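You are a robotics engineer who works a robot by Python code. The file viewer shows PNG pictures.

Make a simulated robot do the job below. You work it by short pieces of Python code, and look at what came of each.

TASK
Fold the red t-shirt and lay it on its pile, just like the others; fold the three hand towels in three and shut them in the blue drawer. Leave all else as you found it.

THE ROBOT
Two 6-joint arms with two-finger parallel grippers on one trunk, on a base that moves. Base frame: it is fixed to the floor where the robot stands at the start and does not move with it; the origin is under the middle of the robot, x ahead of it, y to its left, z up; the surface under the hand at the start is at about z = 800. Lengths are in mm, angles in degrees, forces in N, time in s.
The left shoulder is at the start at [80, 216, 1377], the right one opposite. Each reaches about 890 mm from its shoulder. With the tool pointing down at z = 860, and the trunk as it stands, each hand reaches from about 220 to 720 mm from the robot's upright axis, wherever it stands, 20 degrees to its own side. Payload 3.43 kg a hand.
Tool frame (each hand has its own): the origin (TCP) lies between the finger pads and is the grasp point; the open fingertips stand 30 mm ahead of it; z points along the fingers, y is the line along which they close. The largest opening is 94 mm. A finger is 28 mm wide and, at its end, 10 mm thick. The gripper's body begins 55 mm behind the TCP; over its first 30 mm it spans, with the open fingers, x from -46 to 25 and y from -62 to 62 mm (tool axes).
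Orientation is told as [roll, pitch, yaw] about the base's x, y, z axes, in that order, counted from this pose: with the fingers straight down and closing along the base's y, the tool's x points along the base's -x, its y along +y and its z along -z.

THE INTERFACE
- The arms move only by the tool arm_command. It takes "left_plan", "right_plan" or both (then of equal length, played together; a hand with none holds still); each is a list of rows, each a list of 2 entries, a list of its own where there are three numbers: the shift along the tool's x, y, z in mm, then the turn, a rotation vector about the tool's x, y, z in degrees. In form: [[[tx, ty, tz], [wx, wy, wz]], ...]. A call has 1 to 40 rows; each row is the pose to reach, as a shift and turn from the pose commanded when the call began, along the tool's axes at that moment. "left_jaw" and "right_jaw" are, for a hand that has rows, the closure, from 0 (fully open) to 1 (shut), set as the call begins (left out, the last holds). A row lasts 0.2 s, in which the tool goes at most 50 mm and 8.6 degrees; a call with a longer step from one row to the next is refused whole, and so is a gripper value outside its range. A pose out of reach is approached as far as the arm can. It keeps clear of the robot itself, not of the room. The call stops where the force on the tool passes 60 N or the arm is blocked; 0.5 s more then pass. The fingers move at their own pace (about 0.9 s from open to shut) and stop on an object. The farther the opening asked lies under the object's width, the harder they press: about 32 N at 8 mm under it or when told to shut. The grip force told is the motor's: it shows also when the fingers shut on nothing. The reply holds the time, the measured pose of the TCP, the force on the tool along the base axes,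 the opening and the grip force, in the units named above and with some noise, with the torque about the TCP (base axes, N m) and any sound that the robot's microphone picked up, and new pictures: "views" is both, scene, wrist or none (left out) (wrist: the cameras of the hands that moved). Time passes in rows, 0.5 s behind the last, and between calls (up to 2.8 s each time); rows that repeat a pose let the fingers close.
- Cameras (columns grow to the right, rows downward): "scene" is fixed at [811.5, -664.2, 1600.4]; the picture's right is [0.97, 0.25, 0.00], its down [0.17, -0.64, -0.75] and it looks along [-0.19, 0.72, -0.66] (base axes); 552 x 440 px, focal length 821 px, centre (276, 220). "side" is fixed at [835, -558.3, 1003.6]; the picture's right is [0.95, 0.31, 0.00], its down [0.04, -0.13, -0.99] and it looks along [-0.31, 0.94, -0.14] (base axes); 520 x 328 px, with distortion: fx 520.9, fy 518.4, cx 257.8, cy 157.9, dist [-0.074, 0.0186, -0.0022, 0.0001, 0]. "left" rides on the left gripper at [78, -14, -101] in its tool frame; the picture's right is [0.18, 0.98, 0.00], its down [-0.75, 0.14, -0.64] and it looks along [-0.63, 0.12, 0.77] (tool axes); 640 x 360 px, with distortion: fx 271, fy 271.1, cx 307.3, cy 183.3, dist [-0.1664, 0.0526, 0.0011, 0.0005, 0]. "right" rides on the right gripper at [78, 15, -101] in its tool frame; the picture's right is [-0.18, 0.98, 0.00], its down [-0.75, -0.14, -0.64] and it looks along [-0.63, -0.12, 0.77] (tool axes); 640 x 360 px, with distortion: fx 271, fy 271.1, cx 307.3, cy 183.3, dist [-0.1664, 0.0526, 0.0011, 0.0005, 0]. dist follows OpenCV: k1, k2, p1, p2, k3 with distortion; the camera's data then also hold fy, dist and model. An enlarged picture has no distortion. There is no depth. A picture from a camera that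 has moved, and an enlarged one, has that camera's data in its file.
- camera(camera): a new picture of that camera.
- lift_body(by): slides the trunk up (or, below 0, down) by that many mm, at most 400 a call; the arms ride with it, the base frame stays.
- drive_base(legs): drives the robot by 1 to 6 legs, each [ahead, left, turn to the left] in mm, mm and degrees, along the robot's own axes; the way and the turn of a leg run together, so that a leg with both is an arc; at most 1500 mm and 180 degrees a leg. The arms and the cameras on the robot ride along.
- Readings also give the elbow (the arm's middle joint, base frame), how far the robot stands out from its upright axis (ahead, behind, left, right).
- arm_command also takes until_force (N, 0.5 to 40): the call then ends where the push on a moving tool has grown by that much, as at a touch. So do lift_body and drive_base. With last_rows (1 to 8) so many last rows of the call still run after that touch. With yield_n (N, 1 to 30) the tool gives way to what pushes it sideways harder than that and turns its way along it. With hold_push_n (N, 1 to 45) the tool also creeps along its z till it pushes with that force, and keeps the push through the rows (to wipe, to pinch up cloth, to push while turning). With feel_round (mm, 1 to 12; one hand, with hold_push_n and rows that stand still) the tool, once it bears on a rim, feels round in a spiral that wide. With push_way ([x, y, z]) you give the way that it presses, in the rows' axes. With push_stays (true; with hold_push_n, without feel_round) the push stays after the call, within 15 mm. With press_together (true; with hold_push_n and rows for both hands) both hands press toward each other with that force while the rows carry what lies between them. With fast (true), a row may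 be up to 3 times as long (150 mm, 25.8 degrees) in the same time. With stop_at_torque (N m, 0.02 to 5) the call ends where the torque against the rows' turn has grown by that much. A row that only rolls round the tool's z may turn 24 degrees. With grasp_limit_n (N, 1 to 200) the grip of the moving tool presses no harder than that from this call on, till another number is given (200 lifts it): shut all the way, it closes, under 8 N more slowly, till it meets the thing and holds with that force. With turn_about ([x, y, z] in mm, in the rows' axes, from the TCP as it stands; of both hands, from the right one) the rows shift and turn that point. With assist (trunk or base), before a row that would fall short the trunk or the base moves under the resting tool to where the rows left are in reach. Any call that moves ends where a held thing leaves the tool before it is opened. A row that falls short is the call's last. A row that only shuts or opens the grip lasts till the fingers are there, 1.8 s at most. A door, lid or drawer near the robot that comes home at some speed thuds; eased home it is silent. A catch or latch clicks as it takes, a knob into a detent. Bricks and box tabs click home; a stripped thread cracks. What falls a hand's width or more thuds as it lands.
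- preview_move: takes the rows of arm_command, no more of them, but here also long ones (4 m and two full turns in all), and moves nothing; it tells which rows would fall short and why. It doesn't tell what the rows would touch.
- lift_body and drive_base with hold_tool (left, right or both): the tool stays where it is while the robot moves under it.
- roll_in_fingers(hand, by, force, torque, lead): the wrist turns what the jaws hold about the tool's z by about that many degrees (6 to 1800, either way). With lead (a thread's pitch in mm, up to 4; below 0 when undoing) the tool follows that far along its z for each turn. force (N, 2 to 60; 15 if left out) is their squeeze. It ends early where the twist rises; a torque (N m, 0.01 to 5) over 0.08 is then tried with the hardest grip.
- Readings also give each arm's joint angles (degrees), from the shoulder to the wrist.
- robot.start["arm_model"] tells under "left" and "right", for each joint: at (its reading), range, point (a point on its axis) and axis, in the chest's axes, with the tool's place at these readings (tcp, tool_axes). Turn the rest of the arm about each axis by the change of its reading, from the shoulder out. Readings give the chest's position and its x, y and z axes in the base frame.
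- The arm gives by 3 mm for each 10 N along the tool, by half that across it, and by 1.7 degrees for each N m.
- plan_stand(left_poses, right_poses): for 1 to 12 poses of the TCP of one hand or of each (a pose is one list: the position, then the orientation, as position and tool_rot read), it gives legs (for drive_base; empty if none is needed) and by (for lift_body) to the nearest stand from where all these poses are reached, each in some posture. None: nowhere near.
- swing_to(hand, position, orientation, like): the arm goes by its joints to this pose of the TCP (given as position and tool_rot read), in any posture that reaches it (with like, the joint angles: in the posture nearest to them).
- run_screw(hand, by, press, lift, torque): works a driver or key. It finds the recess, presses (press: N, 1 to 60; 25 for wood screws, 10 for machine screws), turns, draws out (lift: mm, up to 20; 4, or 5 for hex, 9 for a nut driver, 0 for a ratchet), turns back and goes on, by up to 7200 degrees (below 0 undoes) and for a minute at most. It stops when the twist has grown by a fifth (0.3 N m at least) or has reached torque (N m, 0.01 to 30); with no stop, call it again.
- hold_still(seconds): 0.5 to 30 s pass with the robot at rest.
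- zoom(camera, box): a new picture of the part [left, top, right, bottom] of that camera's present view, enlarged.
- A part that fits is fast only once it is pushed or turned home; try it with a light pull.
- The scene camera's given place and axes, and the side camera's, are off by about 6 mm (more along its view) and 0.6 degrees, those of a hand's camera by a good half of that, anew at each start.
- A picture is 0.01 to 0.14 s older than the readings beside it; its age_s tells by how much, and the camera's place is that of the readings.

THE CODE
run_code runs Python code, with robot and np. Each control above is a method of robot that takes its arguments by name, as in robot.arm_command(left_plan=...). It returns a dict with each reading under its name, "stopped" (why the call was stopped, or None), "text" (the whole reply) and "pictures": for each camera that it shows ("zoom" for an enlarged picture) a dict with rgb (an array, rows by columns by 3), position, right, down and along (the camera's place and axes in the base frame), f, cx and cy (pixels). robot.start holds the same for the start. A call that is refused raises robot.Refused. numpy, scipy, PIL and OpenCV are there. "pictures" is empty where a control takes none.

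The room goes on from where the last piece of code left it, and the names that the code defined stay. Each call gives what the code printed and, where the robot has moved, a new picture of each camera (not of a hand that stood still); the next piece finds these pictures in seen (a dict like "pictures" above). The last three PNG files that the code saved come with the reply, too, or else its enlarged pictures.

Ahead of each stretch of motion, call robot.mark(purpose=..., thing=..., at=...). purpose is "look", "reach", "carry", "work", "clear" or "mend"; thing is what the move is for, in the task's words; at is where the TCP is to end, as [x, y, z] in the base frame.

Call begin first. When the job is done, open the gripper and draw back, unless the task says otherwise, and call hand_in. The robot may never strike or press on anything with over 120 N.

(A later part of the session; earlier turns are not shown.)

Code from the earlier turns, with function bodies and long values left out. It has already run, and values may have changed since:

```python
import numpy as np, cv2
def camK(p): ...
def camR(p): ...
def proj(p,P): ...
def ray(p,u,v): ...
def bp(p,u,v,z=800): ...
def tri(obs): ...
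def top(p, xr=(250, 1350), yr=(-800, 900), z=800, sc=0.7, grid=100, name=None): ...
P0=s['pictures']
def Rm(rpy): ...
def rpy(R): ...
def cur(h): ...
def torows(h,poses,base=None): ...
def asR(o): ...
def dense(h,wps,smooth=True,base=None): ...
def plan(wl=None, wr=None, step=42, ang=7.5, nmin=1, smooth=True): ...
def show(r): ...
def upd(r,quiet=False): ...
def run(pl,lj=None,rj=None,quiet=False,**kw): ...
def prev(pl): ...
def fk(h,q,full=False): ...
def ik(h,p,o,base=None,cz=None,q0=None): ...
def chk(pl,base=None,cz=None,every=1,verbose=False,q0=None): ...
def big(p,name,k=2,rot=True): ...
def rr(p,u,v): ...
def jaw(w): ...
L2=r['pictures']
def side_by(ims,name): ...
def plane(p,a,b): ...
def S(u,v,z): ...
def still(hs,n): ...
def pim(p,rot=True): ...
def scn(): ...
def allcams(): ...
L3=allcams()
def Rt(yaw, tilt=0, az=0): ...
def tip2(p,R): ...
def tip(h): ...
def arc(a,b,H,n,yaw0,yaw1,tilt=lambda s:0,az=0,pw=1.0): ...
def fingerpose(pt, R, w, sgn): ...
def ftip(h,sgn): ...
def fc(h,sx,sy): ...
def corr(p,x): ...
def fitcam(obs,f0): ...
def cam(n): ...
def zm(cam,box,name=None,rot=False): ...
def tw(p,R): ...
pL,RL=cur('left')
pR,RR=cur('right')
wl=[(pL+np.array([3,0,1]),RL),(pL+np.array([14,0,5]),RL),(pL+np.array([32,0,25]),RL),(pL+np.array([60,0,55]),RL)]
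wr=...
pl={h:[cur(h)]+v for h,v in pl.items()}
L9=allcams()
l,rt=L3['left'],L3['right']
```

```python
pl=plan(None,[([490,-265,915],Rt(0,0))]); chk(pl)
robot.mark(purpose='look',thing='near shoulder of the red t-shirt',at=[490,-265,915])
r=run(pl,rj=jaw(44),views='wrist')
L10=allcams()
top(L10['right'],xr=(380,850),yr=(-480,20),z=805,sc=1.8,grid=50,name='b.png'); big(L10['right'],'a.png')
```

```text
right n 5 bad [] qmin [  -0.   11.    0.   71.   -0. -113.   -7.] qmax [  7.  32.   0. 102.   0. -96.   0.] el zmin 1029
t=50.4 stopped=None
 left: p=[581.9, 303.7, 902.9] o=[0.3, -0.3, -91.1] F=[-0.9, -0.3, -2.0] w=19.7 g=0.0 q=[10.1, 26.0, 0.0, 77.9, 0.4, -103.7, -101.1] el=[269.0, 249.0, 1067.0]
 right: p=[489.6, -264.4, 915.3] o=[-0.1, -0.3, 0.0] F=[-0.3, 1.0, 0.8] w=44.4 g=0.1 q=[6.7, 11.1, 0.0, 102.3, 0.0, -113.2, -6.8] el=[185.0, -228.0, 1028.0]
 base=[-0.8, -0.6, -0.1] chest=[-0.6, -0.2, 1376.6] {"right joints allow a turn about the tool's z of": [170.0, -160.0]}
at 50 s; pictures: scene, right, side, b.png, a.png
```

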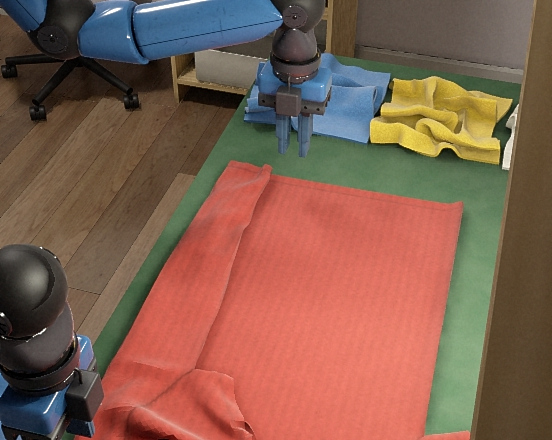

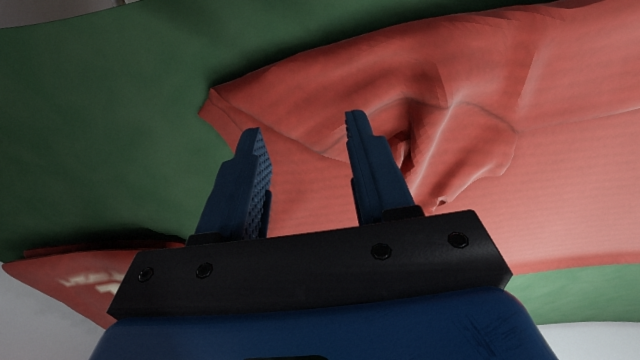

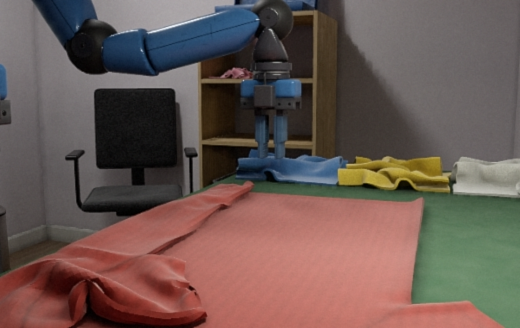

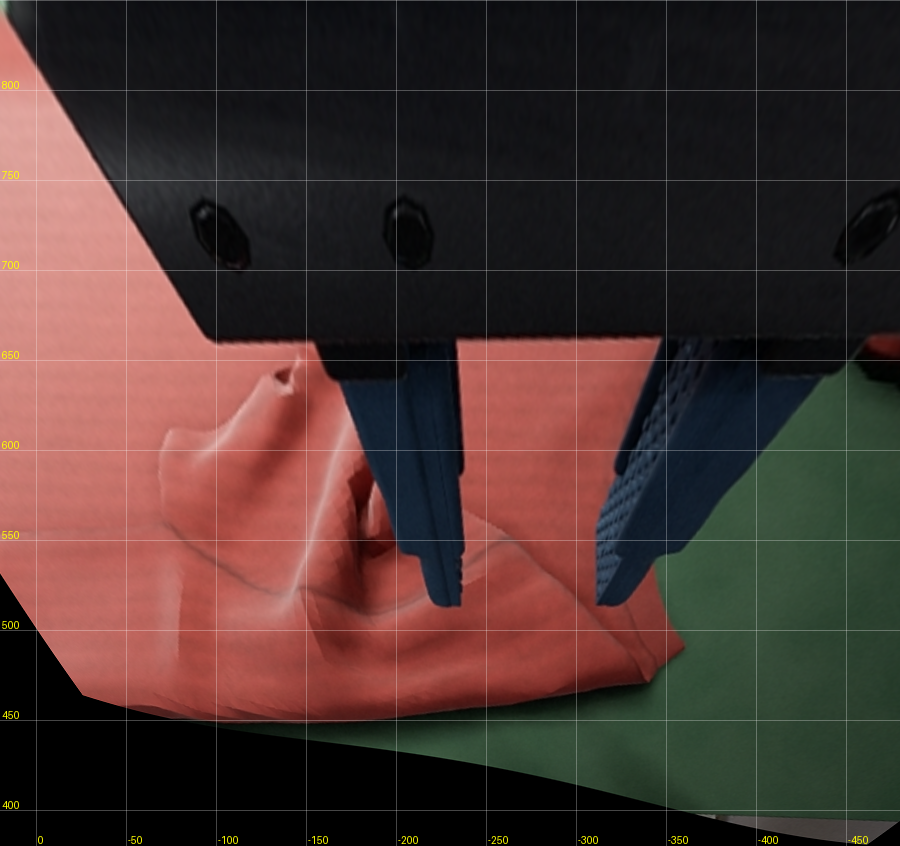

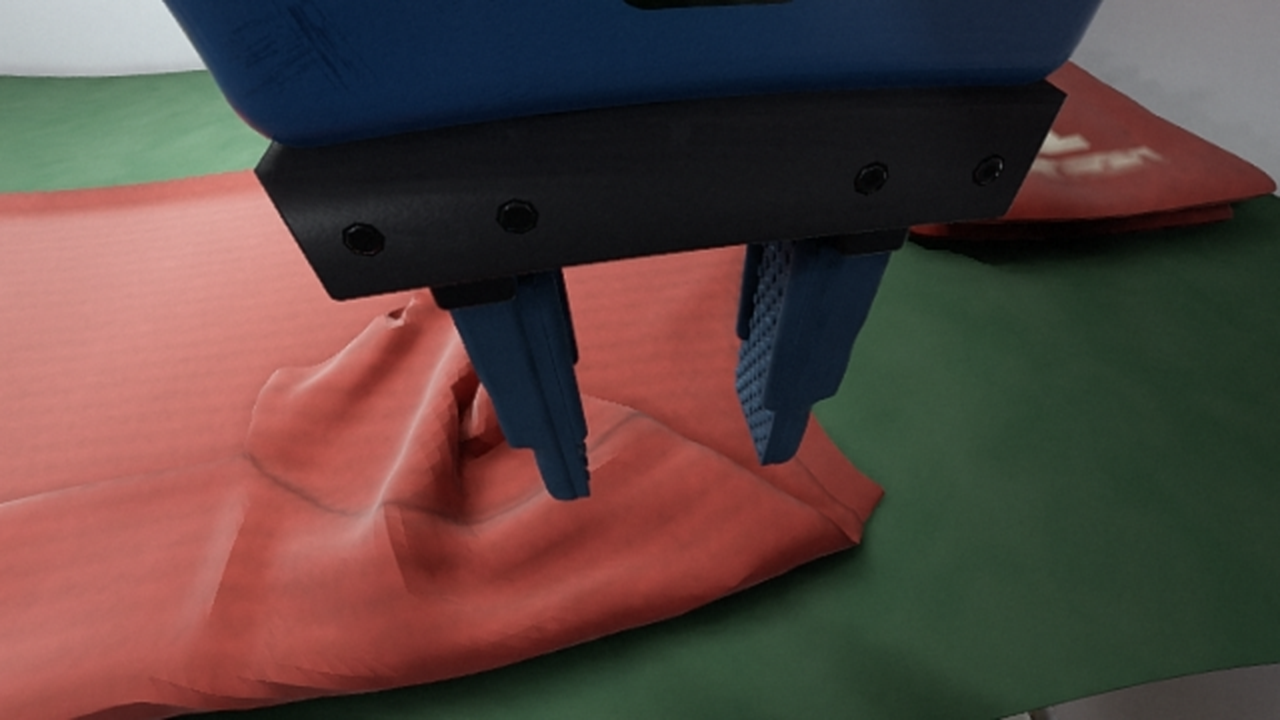

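```python
robot.mark(purpose='mend',thing='near shoulder of the red t-shirt',at=[525,-255,835])
run(plan(None,[([524,-256,865],Rt(0)),([525,-256,835],Rt(0))],step=22),rj=jaw(34),quiet=True)
r=run(still(['right'],3),rj=1,views='wrist')
zr=zm('right',[180,40,420,175],'b.png',True)
```

```text
t=54.4 stopped=None
 left: p=[582.3, 303.9, 902.2] o=[0.3, -0.3, -91.1] F=[0.1, -0.7, 0.3] w=19.7 g=0.1 q=[10.1, 26.0, 0.0, 77.9, 0.4, -103.7, -101.1] el=[269.0, 249.0, 1067.0]
 right: p=[525.6, -255.8, 835.5] o=[0.2, 0.4, 0.1] F=[-0.3, 1.0, 2.4] w=0.0 g=18.7 q=[5.2, 14.9, 0.0, 82.6, 0.1, -97.9, -5.3] el=[208.0, -227.0, 1036.0]
 base=[-0.7, -0.6, -0.1] chest=[0.1, 0.1, 1376.6] {"right joints allow a turn about the tool's z of": [170.0, -160.0]}
at 54 s; pictures: scene, right, side, b.png
```

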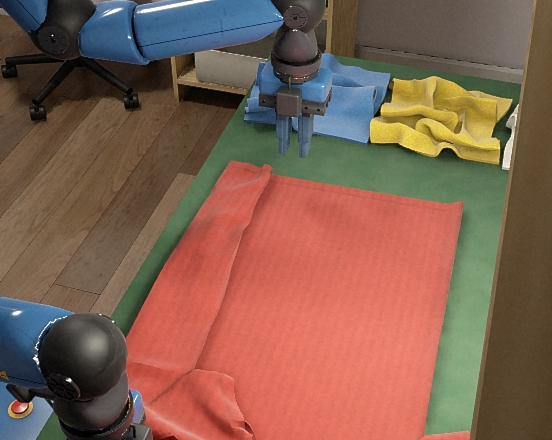

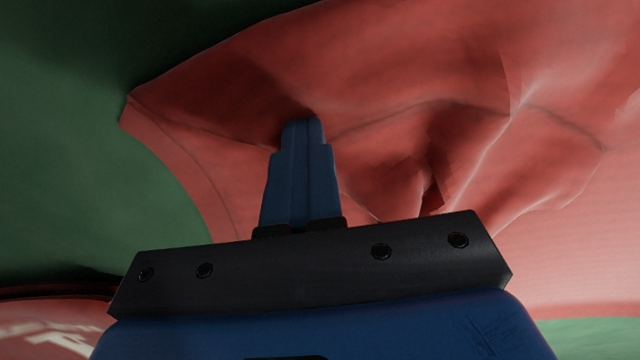

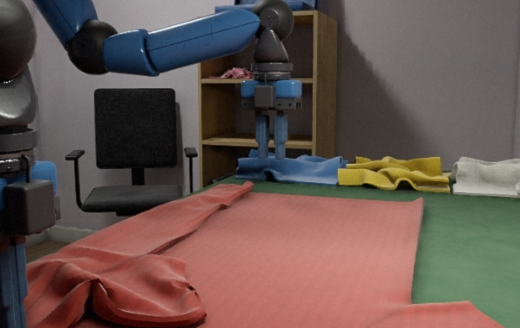

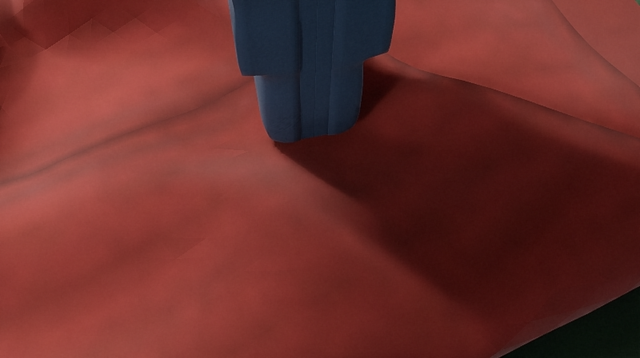

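```python
pR,RR=cur('right')
run({'right':[(pR+np.array([0,0,3]),RR)]*2},rj=jaw(36),quiet=True)
def pinch(hs,F=6,npress=4,nclose=5,slow=True,views='wrist'):
    r=run(still(hs,npress),hold_push_n=F,quiet=True)
    print('pressed',[(h,r[h+'_position'][2],r[h+'_wrist_force']) for h in hs])
    kw={('lj' if h=='left' else 'rj'):1 for h in hs}
    return run(still(hs,nclose),hold_push_n=F,grasp_limit_n=7 if slow else 200,views=views,**kw)
r=pinch(['right'],6,5,5)
zr=zm('right',[180,40,420,175],'b.png',True)
```

```text
pressed [('right', 835.1, [-0.1, 0.1, 5.6])]
t=60.5 stopped=None
 left: p=[582.1, 304.0, 902.3] o=[0.3, -0.3, -91.1] F=[-0.2, -0.5, 0.2] w=19.7 g=0.1 q=[10.1, 26.0, 0.0, 77.9, 0.4, -103.7, -101.1] el=[269.0, 249.0, 1067.0]
 right: p=[525.5, -255.8, 834.8] o=[0.1, 0.3, 0.3] F=[-0.1, 0.8, 6.0] w=0.0 g=15.6 q=[5.2, 14.9, 0.0, 82.4, 0.1, -97.7, -5.5] el=[209.0, -227.0, 1036.0]
 base=[-0.7, -0.6, -0.1] chest=[-0.2, 0.2, 1376.6] {"right joints allow a turn about the tool's z of": [170.0, -160.0]}
at 61 s; pictures: scene, side, b.png
```

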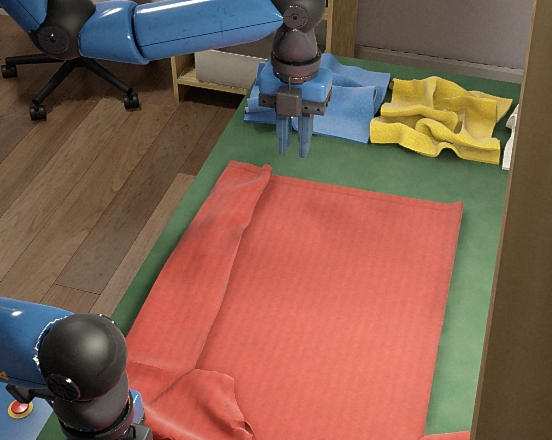

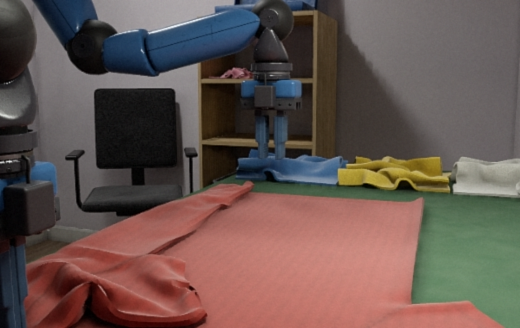

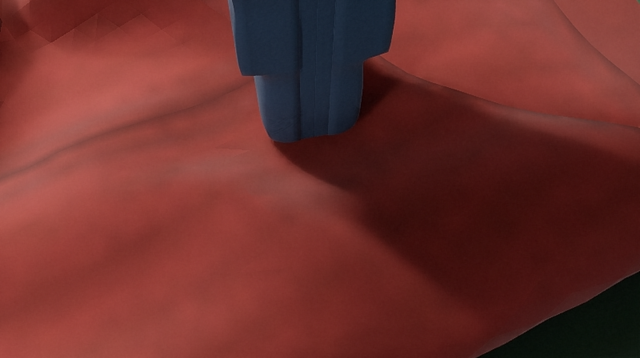

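```python
L11=allcams()
side_by([top(L10['right'],xr=(400,700),yr=(-400,-50),z=805,sc=1.8,grid=50),top(L11['right'],xr=(400,700),yr=(-400,-50),z=805,sc=1.8,grid=50)],'a.png'); big(L11['right'],'b.png')
```

```text
at 61 s; pictures: a.png, b.png
```

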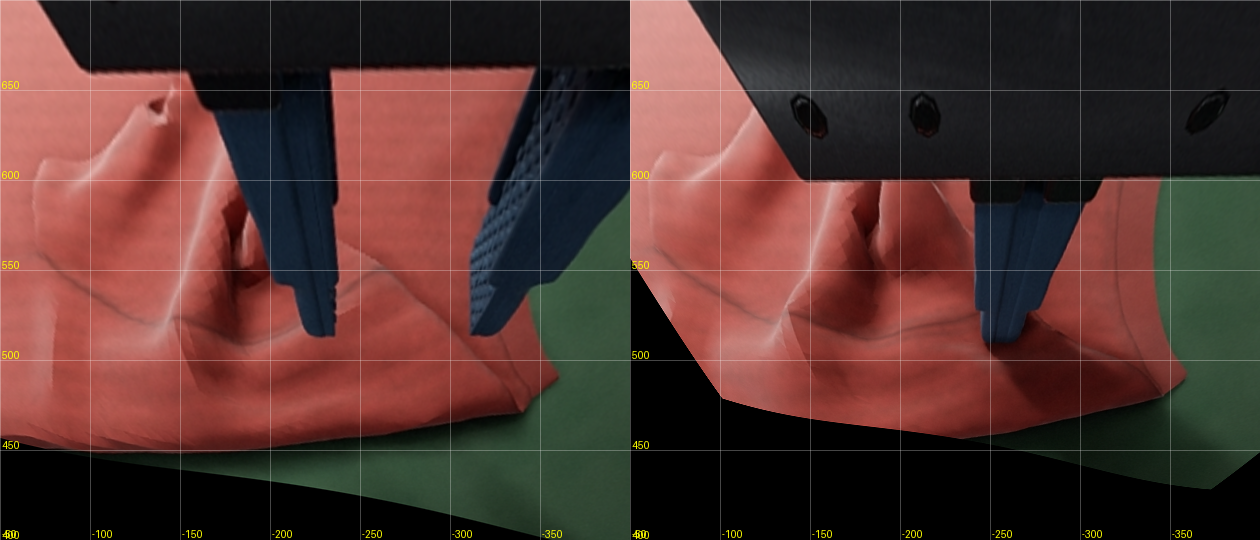

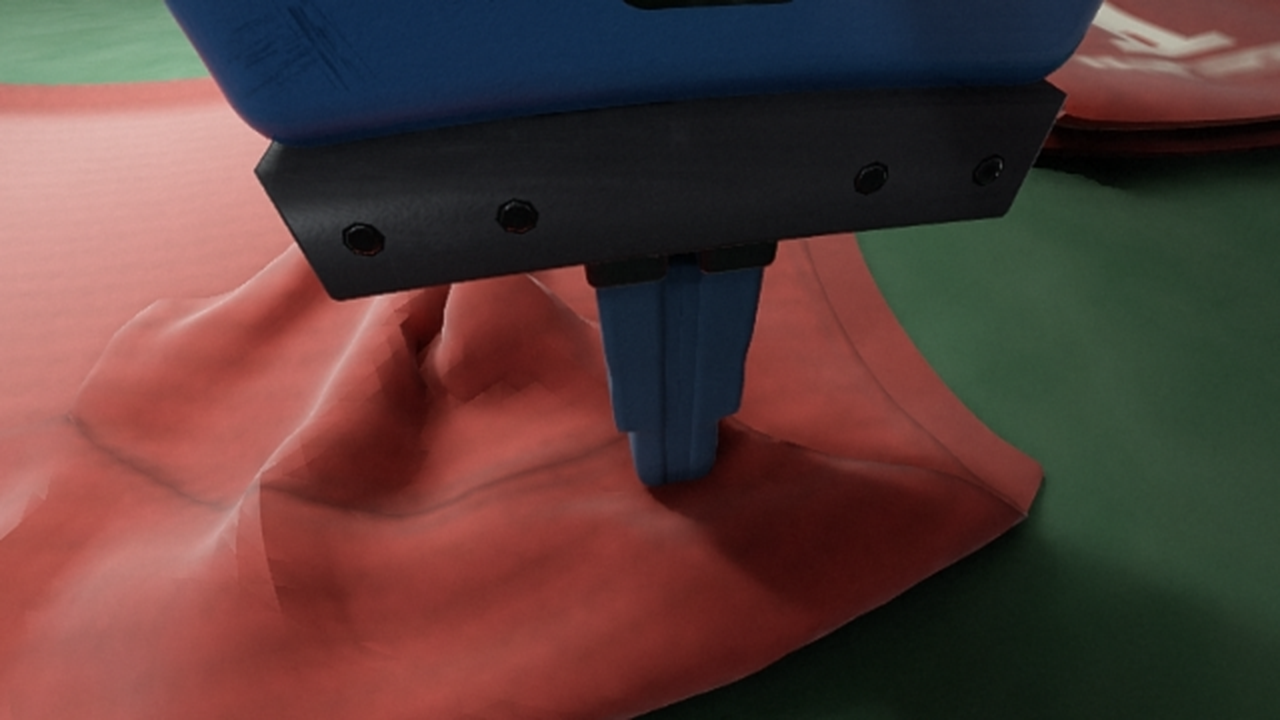

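```python
pR,RR=cur('right')
pl={'right':[(pR+np.array([-44*s,-50*s,0]),Rt(-15*s)) for s in np.linspace(0,1,9)[1:]]}
robot.mark(purpose='mend',thing='near shoulder of the red t-shirt',at=list(pl['right'][-1][0]))
r=run(pl,hold_push_n=3,views='wrist')
L11=allcams()
top(L11['right'],xr=(380,700),yr=(-420,-50),z=805,sc=1.8,grid=50,name='a.png'); big(L11['right'],'b.png')
```

```text
t=62.5 stopped=None
 left: p=[582.3, 304.2, 902.1] o=[0.3, -0.4, -91.1] F=[-0.2, -0.8, 0.7] w=19.7 g=0.0 q=[10.1, 26.0, 0.0, 77.9, 0.4, -103.7, -101.1] el=[269.0, 249.0, 1067.0]
 right: p=[481.5, -305.9, 835.1] o=[0.3, 0.0, -15.2] F=[0.6, 6.5, 2.2] w=0.0 g=15.8 q=[12.9, 8.8, 0.0, 90.7, 0.4, -99.5, 2.3] el=[170.0, -236.0, 1024.0]
 base=[-0.7, -0.6, -0.1] chest=[0.2, 0.5, 1376.6] {"right joints allow a turn about the tool's z of": [170.0, -170.0]}
at 63 s; pictures: scene, right, side, a.png, b.png
```

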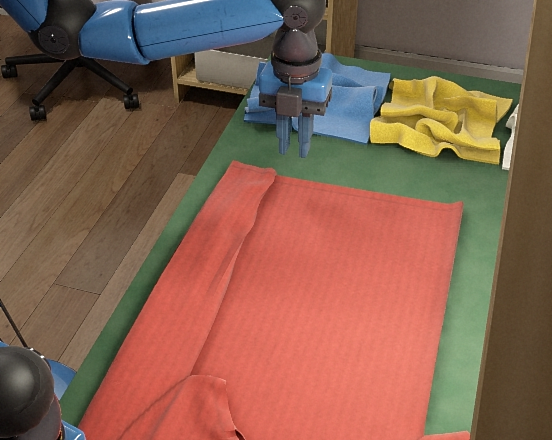

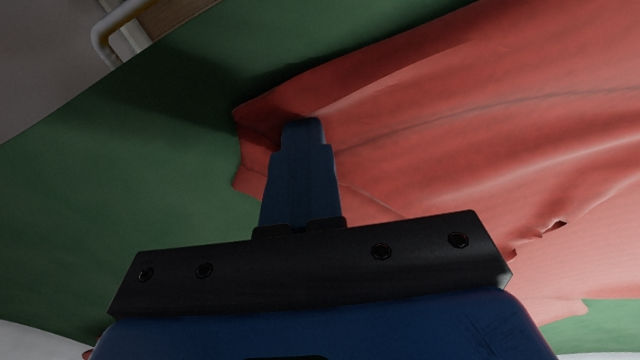

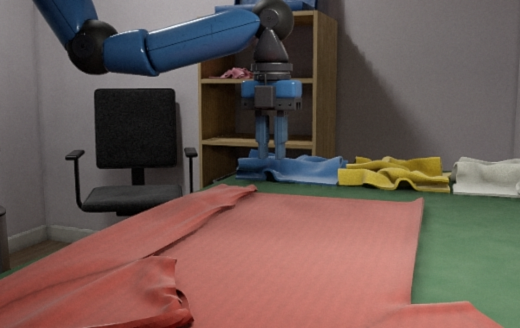

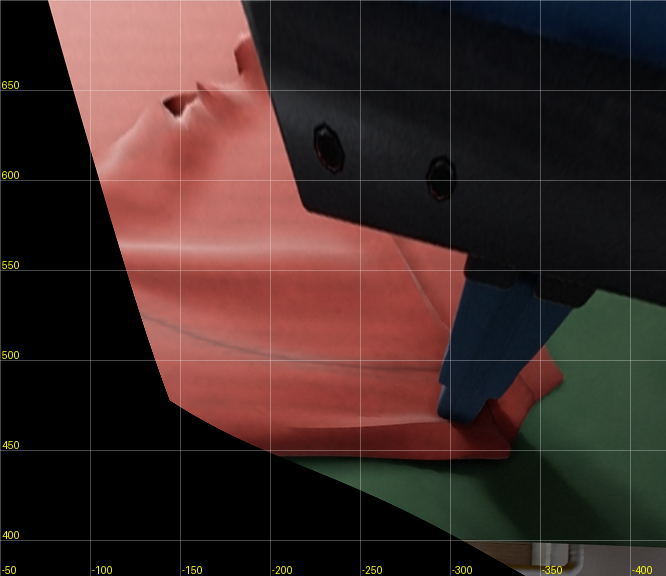

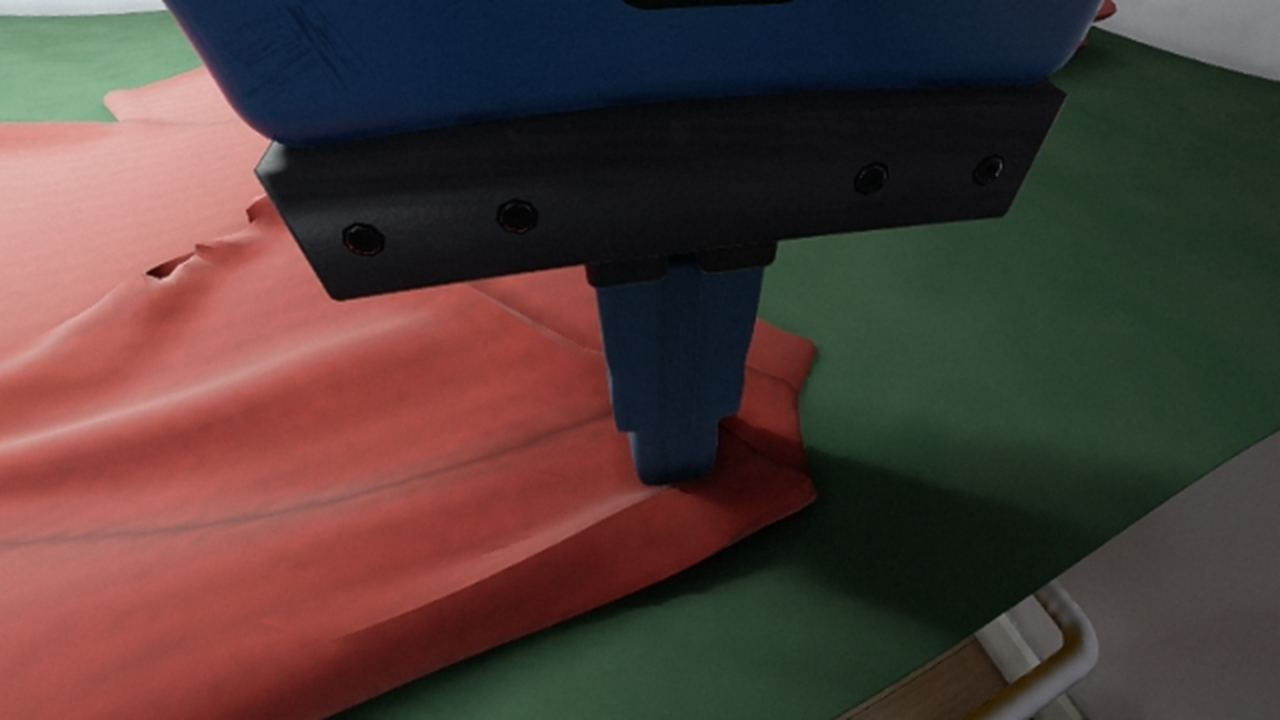

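```python
pR,RR=cur('right')
robot.mark(purpose='reach',thing='red t-shirt, far sleeve and far hem corner',at=[925,-207,885])
pl=plan([([590,303,900],Rt(-91)),([600,302,896],Rt(-91)),([612,300,890],Rt(-91))],[(pR+np.array([2,0,25]),RR),([560,-270,895],Rt(-8,8)),([705,-207,885],Rt(0,25))])
chk(pl)
run(pl,lj=jaw(44),rj=jaw(44),grasp_limit_n=200,quiet=True)
r=upd(robot.drive_base(legs=[[210,0,0]]))
L12=allcams()
side_by([top(L12['left'],xr=(650,1050),yr=(50,400),z=805,sc=1.7,grid=50),top(L12['right'],xr=(700,1100),yr=(-380,-30),z=803,sc=1.7,grid=50)],'a.png')
```

```text
left n 7 bad [] qmin [   9.   28.    0.   67.    0. -102. -101.] qmax [  10.   31.    0.   74.    0.  -98. -100.] el zmin 1074
right n 7 bad [] qmin [  -1.   10.    0.   62.   -0. -104.    1.] qmax [ 12.  31.   0.  96.   1. -69.   2.] el zmin 1026
t=67.5 stopped=None
 left: p=[820.4, 301.7, 890.2] o=[-0.2, 0.0, -90.9] F=[2.1, -0.7, 1.4] w=43.7 g=0.2 q=[8.9, 31.3, 0.0, 66.9, 0.0, -98.5, -100.0] el=[506.0, 251.0, 1086.0]
 right: p=[914.6, -203.9, 883.2] o=[-0.5, -24.8, 0.3] F=[-0.1, -0.4, 0.1] w=44.0 g=0.0 q=[-1.1, 31.2, 0.0, 62.4, -0.9, -68.8, 1.2] el=[510.0, -210.0, 1086.0]
 base=[209.1, -1.5, 0.3] chest=[209.0, 0.3, 1376.6]
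at 67 s; pictures: scene, right, left, side, a.png
```

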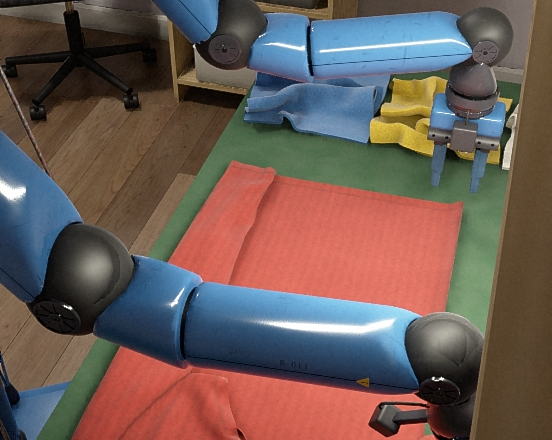

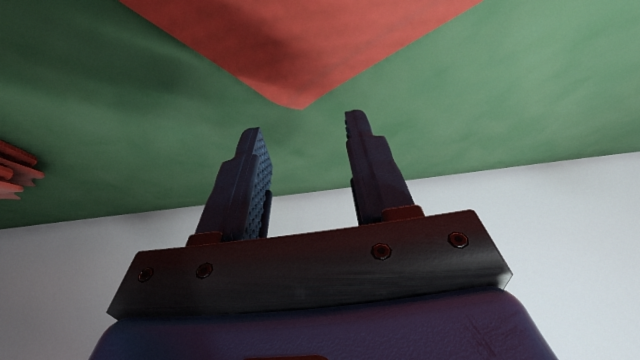

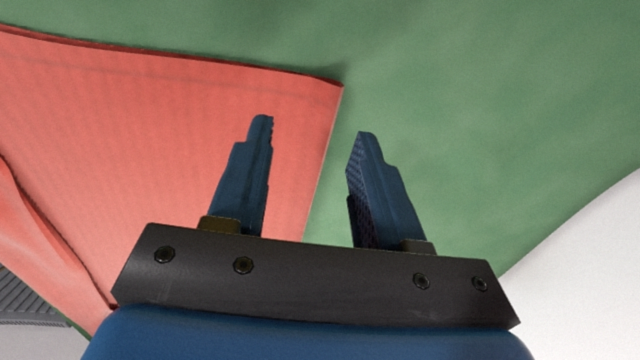

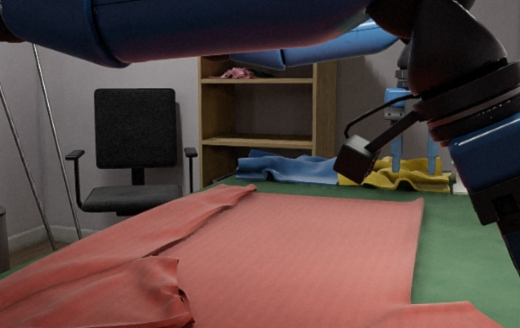

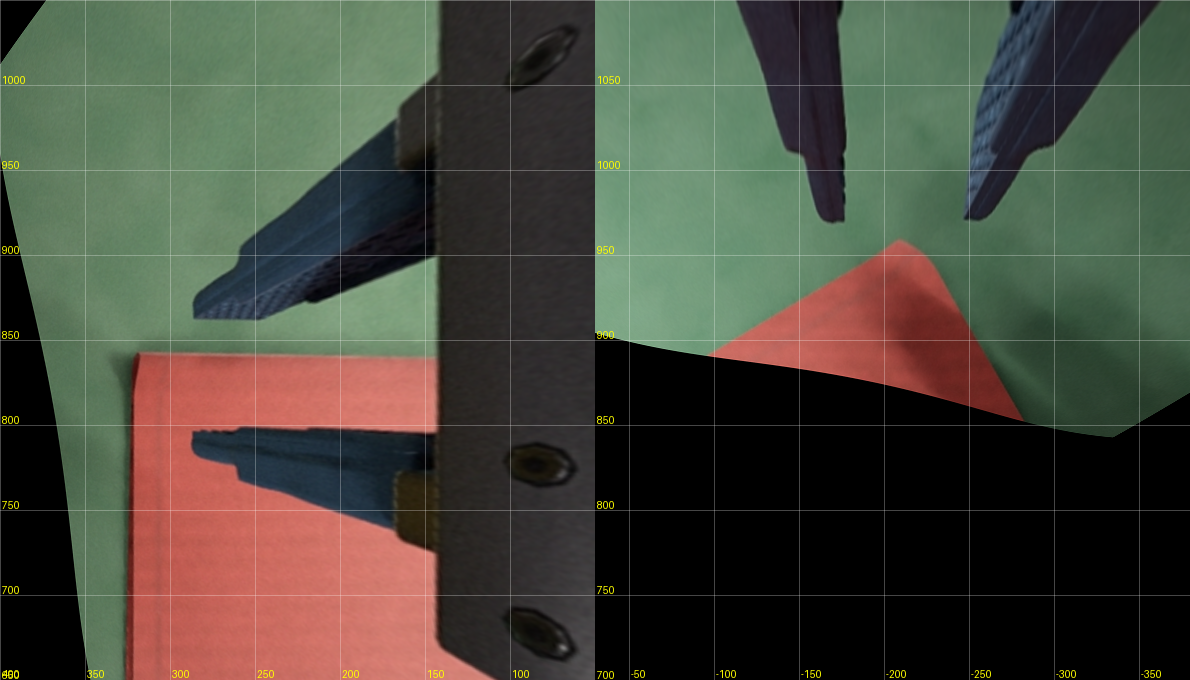

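```python
Rr_=Rt(0,22); ct=np.array([929,-200,802.5+3]); gR=ct-14*Rr_[:,0]-30*Rr_[:,2]
gL=np.array([828,301,835.5]); print(gR)
pl=plan([(gL+np.array([0,0,22]),Rt(-91)),(gL,Rt(-91))],[(gR+np.array([-4,0,22]),Rr_),(gR,Rr_)],step=22); chk(pl)
robot.mark(purpose='reach',thing='red t-shirt, far sleeve and far hem corner',at=list(gR))
run(pl,lj=jaw(44),rj=jaw(46),quiet=True)
robot.mark(purpose='work',thing='pinch up the red t-shirt',at=list(gR))
r=pinch(['left','right'],6.5,5,5)
a=zm('left',[200,50,440,185]); b=zm('right',[180,50,420,185]); side_by([pim(a),pim(b)],'a.png')
```

```text
[ 930.7 -200.   838.6]
left n 3 bad [] qmin [   9.   33.    0.   53.   -0.  -94. -100.] qmax [   9.   34.    0.   62.    0.  -87. -100.] el zmin 1091
right n 3 bad [] qmin [ -1.  34.   0.  41.  -1. -67.   2.] qmax [ -1.  39.   0.  56.  -1. -58.   2.] el zmin 1098
pressed [('left', 832.2, [-1.5, -1.0, 7.4]), ('right', 835.6, [-0.9, 0.5, 5.8])]
t=74.9 stopped=None
 left: p=[828.0, 301.0, 832.4] o=[0.1, 0.0, -90.9] F=[-3.0, -1.0, 7.7] w=2.6 g=32.1 q=[8.7, 33.8, 0.0, 52.1, 0.0, -85.9, -99.9] el=[519.0, 252.0, 1096.0]
 right: p=[933.0, -199.8, 835.4] o=[0.2, -22.3, 0.0] F=[-0.4, 2.2, 5.8] w=4.2 g=7.1 q=[-1.3, 40.2, 0.0, 38.2, -0.4, -56.3, 1.5] el=[553.0, -208.0, 1124.0]
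 base=[209.5, -1.5, 0.3] chest=[208.0, 0.1, 1376.6] {"left joints allow a turn about the tool's z of": [70.0, -270.0], "right joints allow a turn about the tool's z of": [170.0, -170.0]}
at 75 s; pictures: scene, right, left, side, a.png
```

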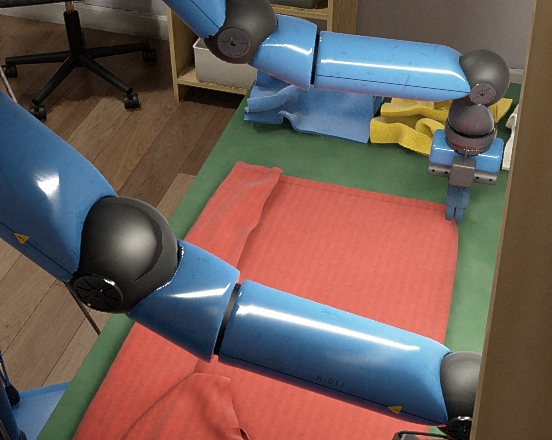

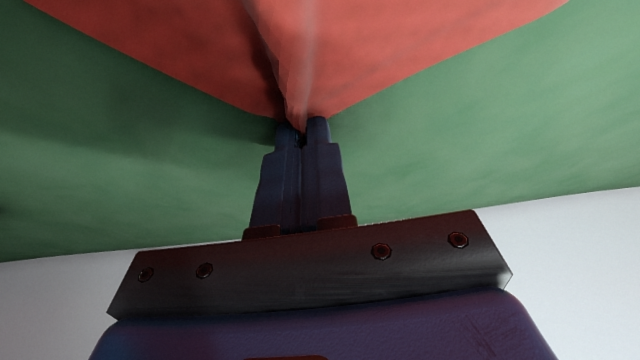

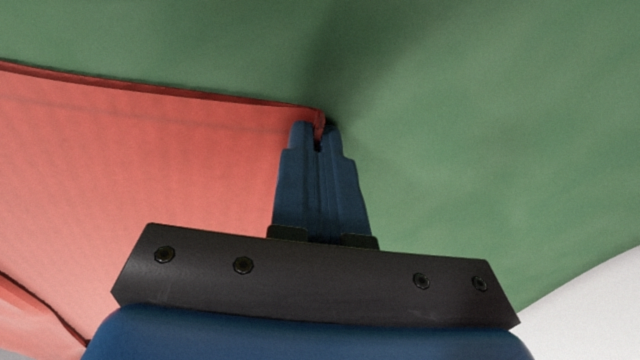

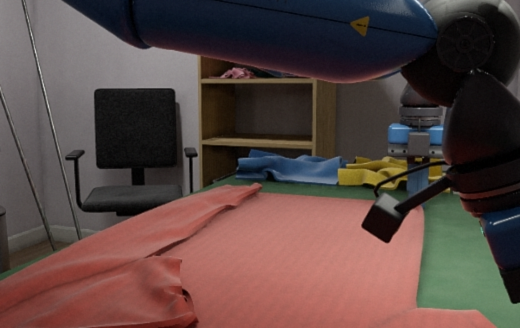

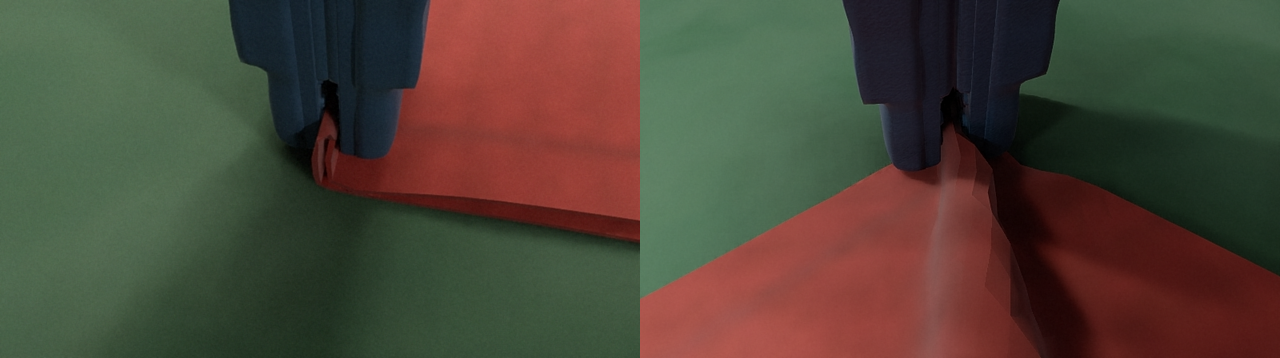

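```python
pR,RR=cur('right'); E0=pR+30*RR[:,2]+14*RR[:,0]; print(E0)
n=22; E1=np.array([527,-186,826.])
ps=[]
for i in range(1,n+1):
    s=i/n; c=0.7*(1-np.cos(np.pi*s))/2+0.3*s
    E=E0+(E1-E0)*c+np.array([0,0,(990-814)*np.sin(np.pi*s)])
    R=Rt(0,22+12*min(1,2*s)); ps.append((E-14*R[:,0]-30*R[:,2],R))
pl={'left':arc(tip('left'),np.array([657,307,817.]),882,n,-91,-92),'right':ps}
chk(pl)
robot.mark(purpose='work',thing='fold the far side of the red t-shirt',at=list(ps[-1][0]))
r=run(pl,lj=1,rj=1,grasp_limit_n=25,views='both')
L13=allcams()
side_by([top(L13['left'],xr=(400,850),yr=(50,400),z=805,sc=1.6,grid=50),top(L13['right'],xr=(400,850),yr=(-420,30),z=805,sc=1.6,grid=50)],'a.png')
top(L13['scene'],xr=(350,950),yr=(-300,450),z=806,sc=1.3,grid=50,name='b.png')
```

```text
[ 931.4 -199.7  802.3]
left n 22 bad [] qmin [   9.    4.    0.   56.    0. -111. -106.] qmax [  14.   33.    0.  101.    0.  -89. -100.] el zmin 1018
right n 22 bad [] qmin [-14. -38.   0.  52. -10. -97.   2.] qmax [ -1.  35.   0. 141.  -1. -57.  18.] el zmin 1013
t=80.1 stopped=None
 left: p=[657.5, 307.0, 843.5] o=[-0.1, -0.1, -91.9] F=[-2.7, 0.4, 1.6] w=2.6 g=31.8 q=[13.7, 3.9, 0.0, 98.2, 0.1, -102.4, -105.8] el=[349.0, 231.0, 1018.0]
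 right: p=[522.0, -186.4, 857.1] o=[0.0, -33.6, 0.1] F=[1.0, 2.3, 1.9] w=3.2 g=32.0 q=[-13.5, -38.3, 0.0, 127.5, -8.9, -56.6, 16.3] el=[101.0, -261.0, 1069.0]
 base=[209.5, -1.5, 0.3] chest=[209.9, 0.1, 1376.6] {"left joints allow a turn about the tool's z of": [60.0, -270.0], "right joints allow a turn about the tool's z of": [150.0, -190.0]}
at 80 s; pictures: scene, right, left, side, a.png, b.png
```

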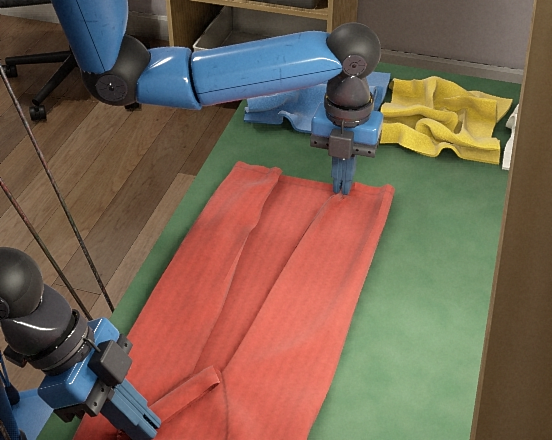

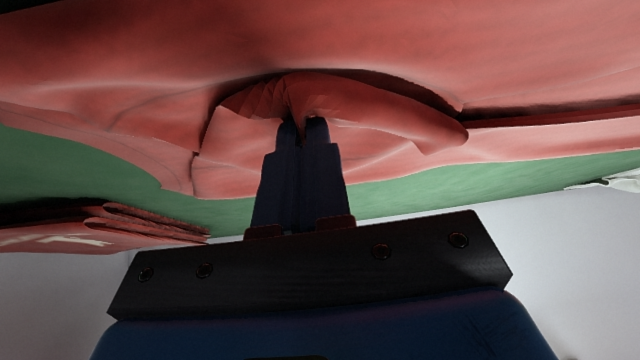

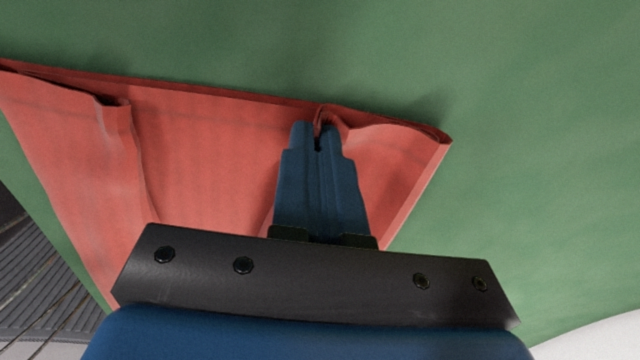

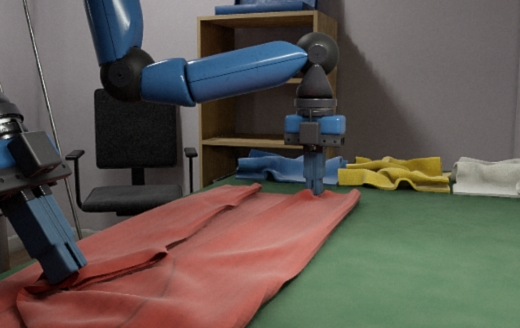

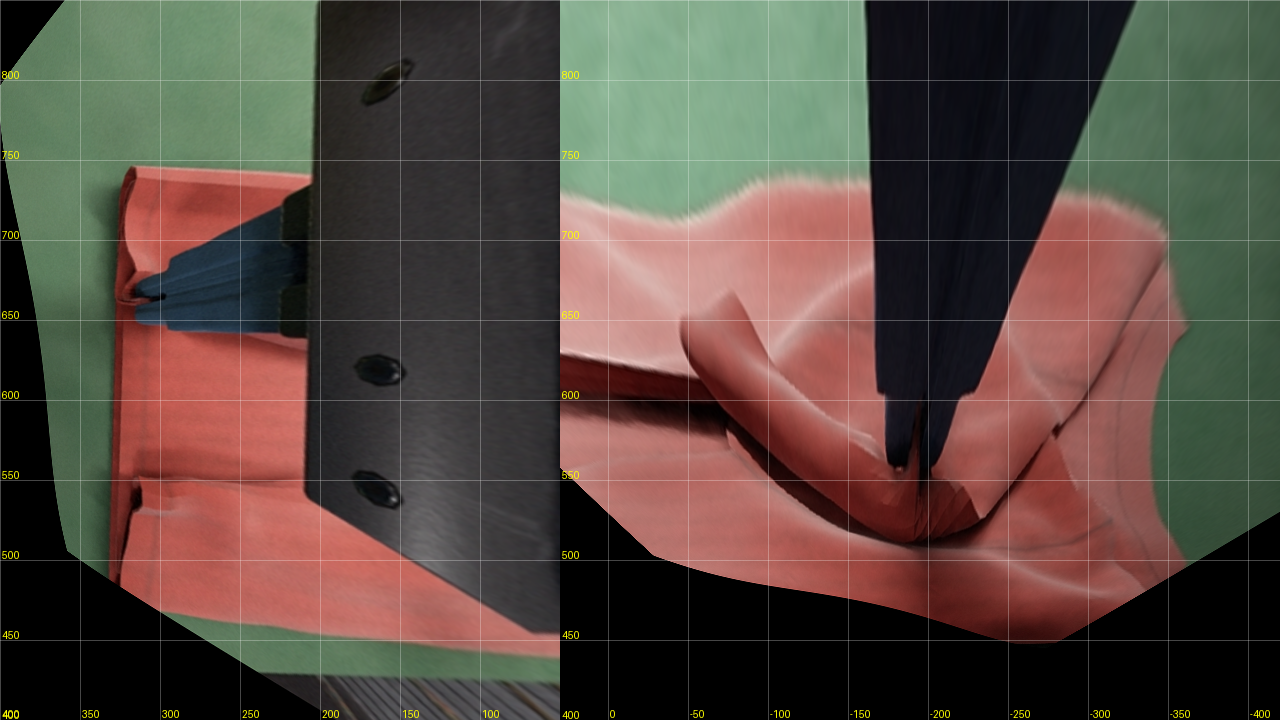

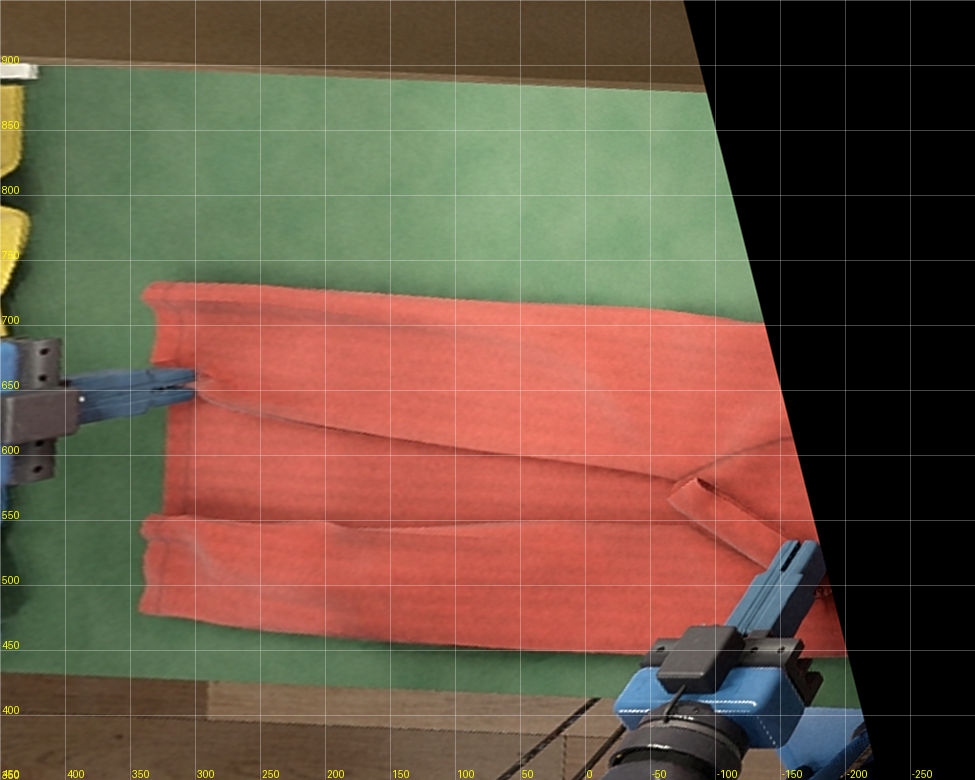

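```python
pL,RL=cur('left'); tR=tip('right')
wl=[(pL+np.array([-3,0,2]),RL),(pL+np.array([-14,0,6]),RL),(pL+np.array([-32,0,26]),RL),(pL+np.array([-40,0,55]),RL)]
wr=[tw(tR+np.array([-3,0,0]),Rt(0,33)),tw(tR+np.array([-24,0,-3]),Rt(0,27)),tw(tR+np.array([-52,0,6]),Rt(0,19)),tw(tR+np.array([-50,-10,48]),Rt(0,12))]
pl=plan(wl,wr,step=13); pl={h:[cur(h)]+v for h,v in pl.items()}; chk(pl)
robot.mark(purpose='clear',thing='let go of the far side of the red t-shirt',at=list(wr[-1][0]))
r=run(pl,lj=jaw(20),rj=jaw(24),quiet=True)
robot.mark(purpose='reach',thing='far shoulder of the red t-shirt',at=[575,-270,905])
r=run(plan(None,[([575,-268,905],Rt(0,0))]),rj=1,views='wrist')
L14=allcams()
side_by([top(L14['left'],xr=(400,850),yr=(50,400),z=805,sc=1.6,grid=50),top(L14['right'],xr=(400,850),yr=(-420,30),z=805,sc=1.6,grid=50)],'a.png')
top(L14['scene'],xr=(350,950),yr=(-300,450),z=806,sc=1.3,grid=50,name='b.png')
```

```text
left n 9 bad [] qmin [  14.   -0.    0.   98.    0. -113. -108.] qmax [  15.    4.    0.  113.    0. -102. -106.] el zmin 1014
right n 9 bad [] qmin [-14. -39.   0. 127.  -9. -95.   7.] qmax [ -7. -33.   0. 140.  -2. -57.  17.] el zmin 1051
t=88.8 stopped=None
 left: p=[617.2, 307.6, 899.0] o=[-0.1, -0.1, -91.9] F=[-1.0, -0.9, -1.1] w=20.6 g=0.1 q=[15.4, -0.4, 0.0, 113.4, 0.1, -113.2, -107.5] el=[322.0, 225.0, 1014.0]
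 right: p=[574.0, -267.9, 905.3] o=[-0.2, 0.0, -0.2] F=[-0.6, 2.3, 2.5] w=0.0 g=25.3 q=[10.7, -8.4, 0.0, 122.7, -0.2, -114.4, -10.3] el=[275.0, -212.0, 1013.0]
 base=[209.4, -1.5, 0.3] chest=[209.4, 0.7, 1376.6] {"right joints allow a turn about the tool's z of": [180.0, -160.0]}
at 89 s; pictures: scene, right, left, side, a.png, b.png
```

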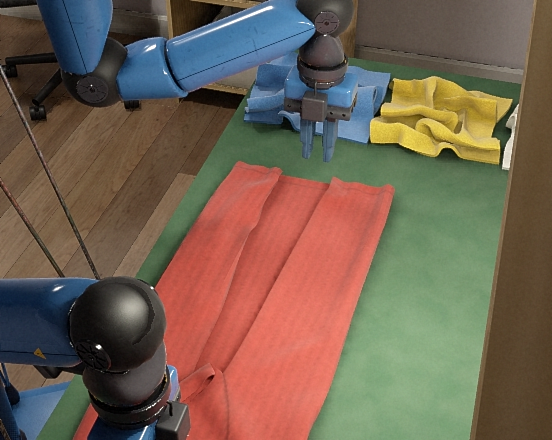

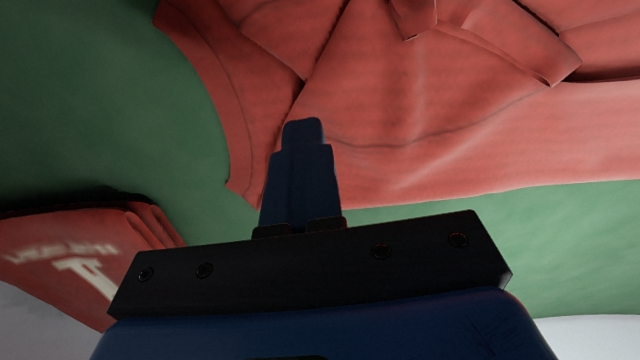

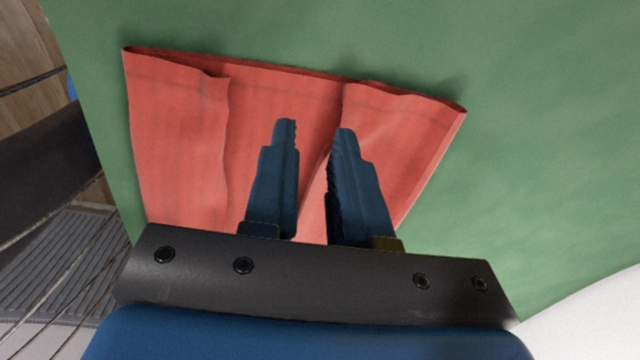

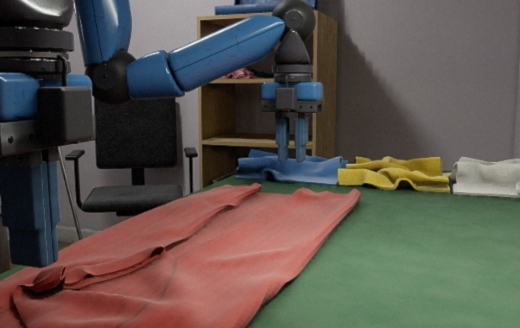

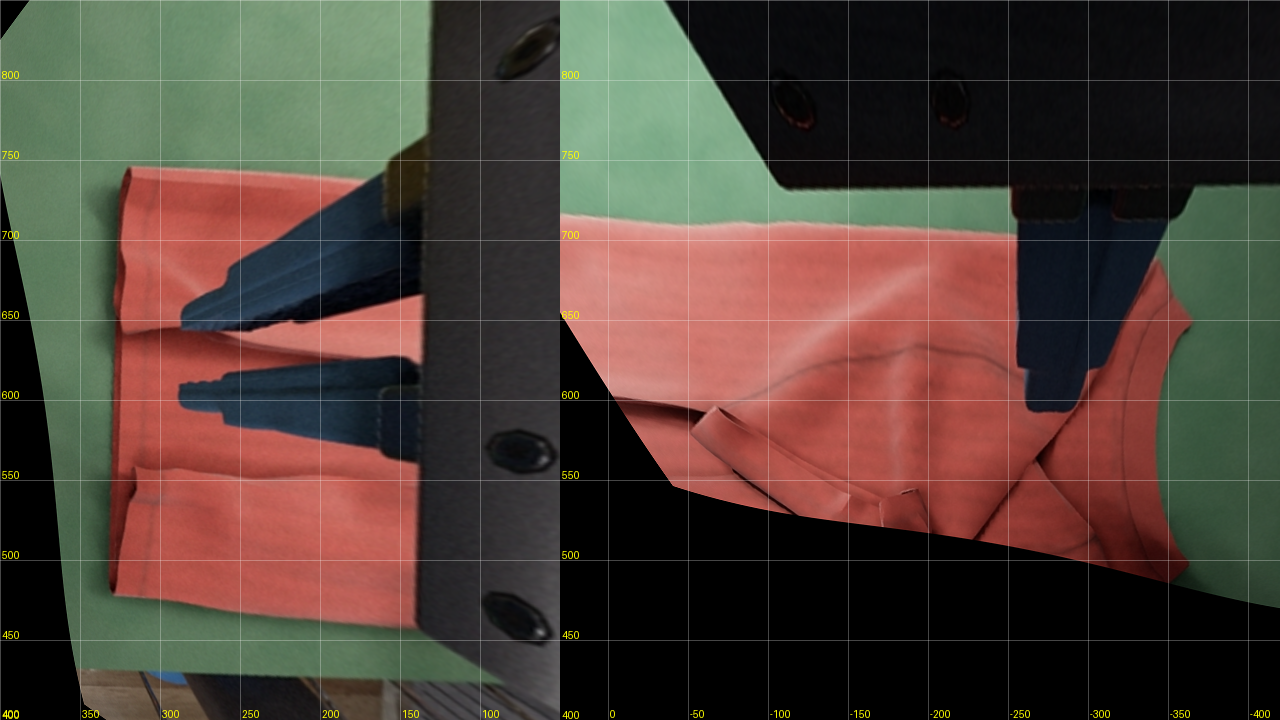

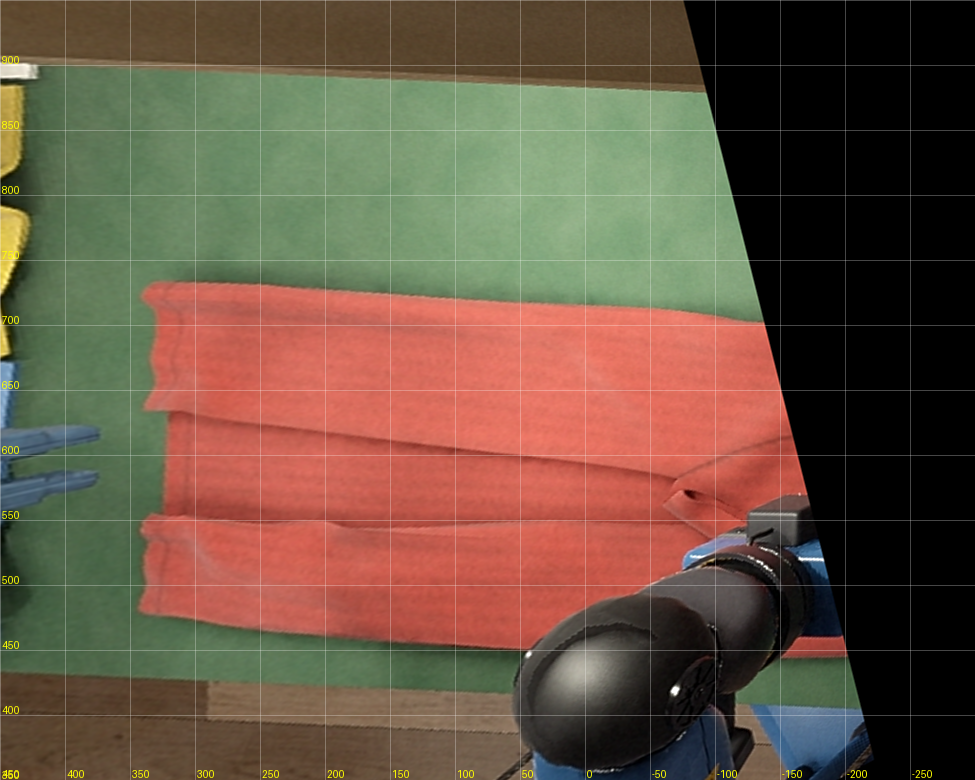

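```python
zd=zm('side',[0,210,187,328],'a.png')
zr=zm('right',[370,0,600,130],'b.png',True)
```

```text
at 89 s; pictures: a.png, b.png
```

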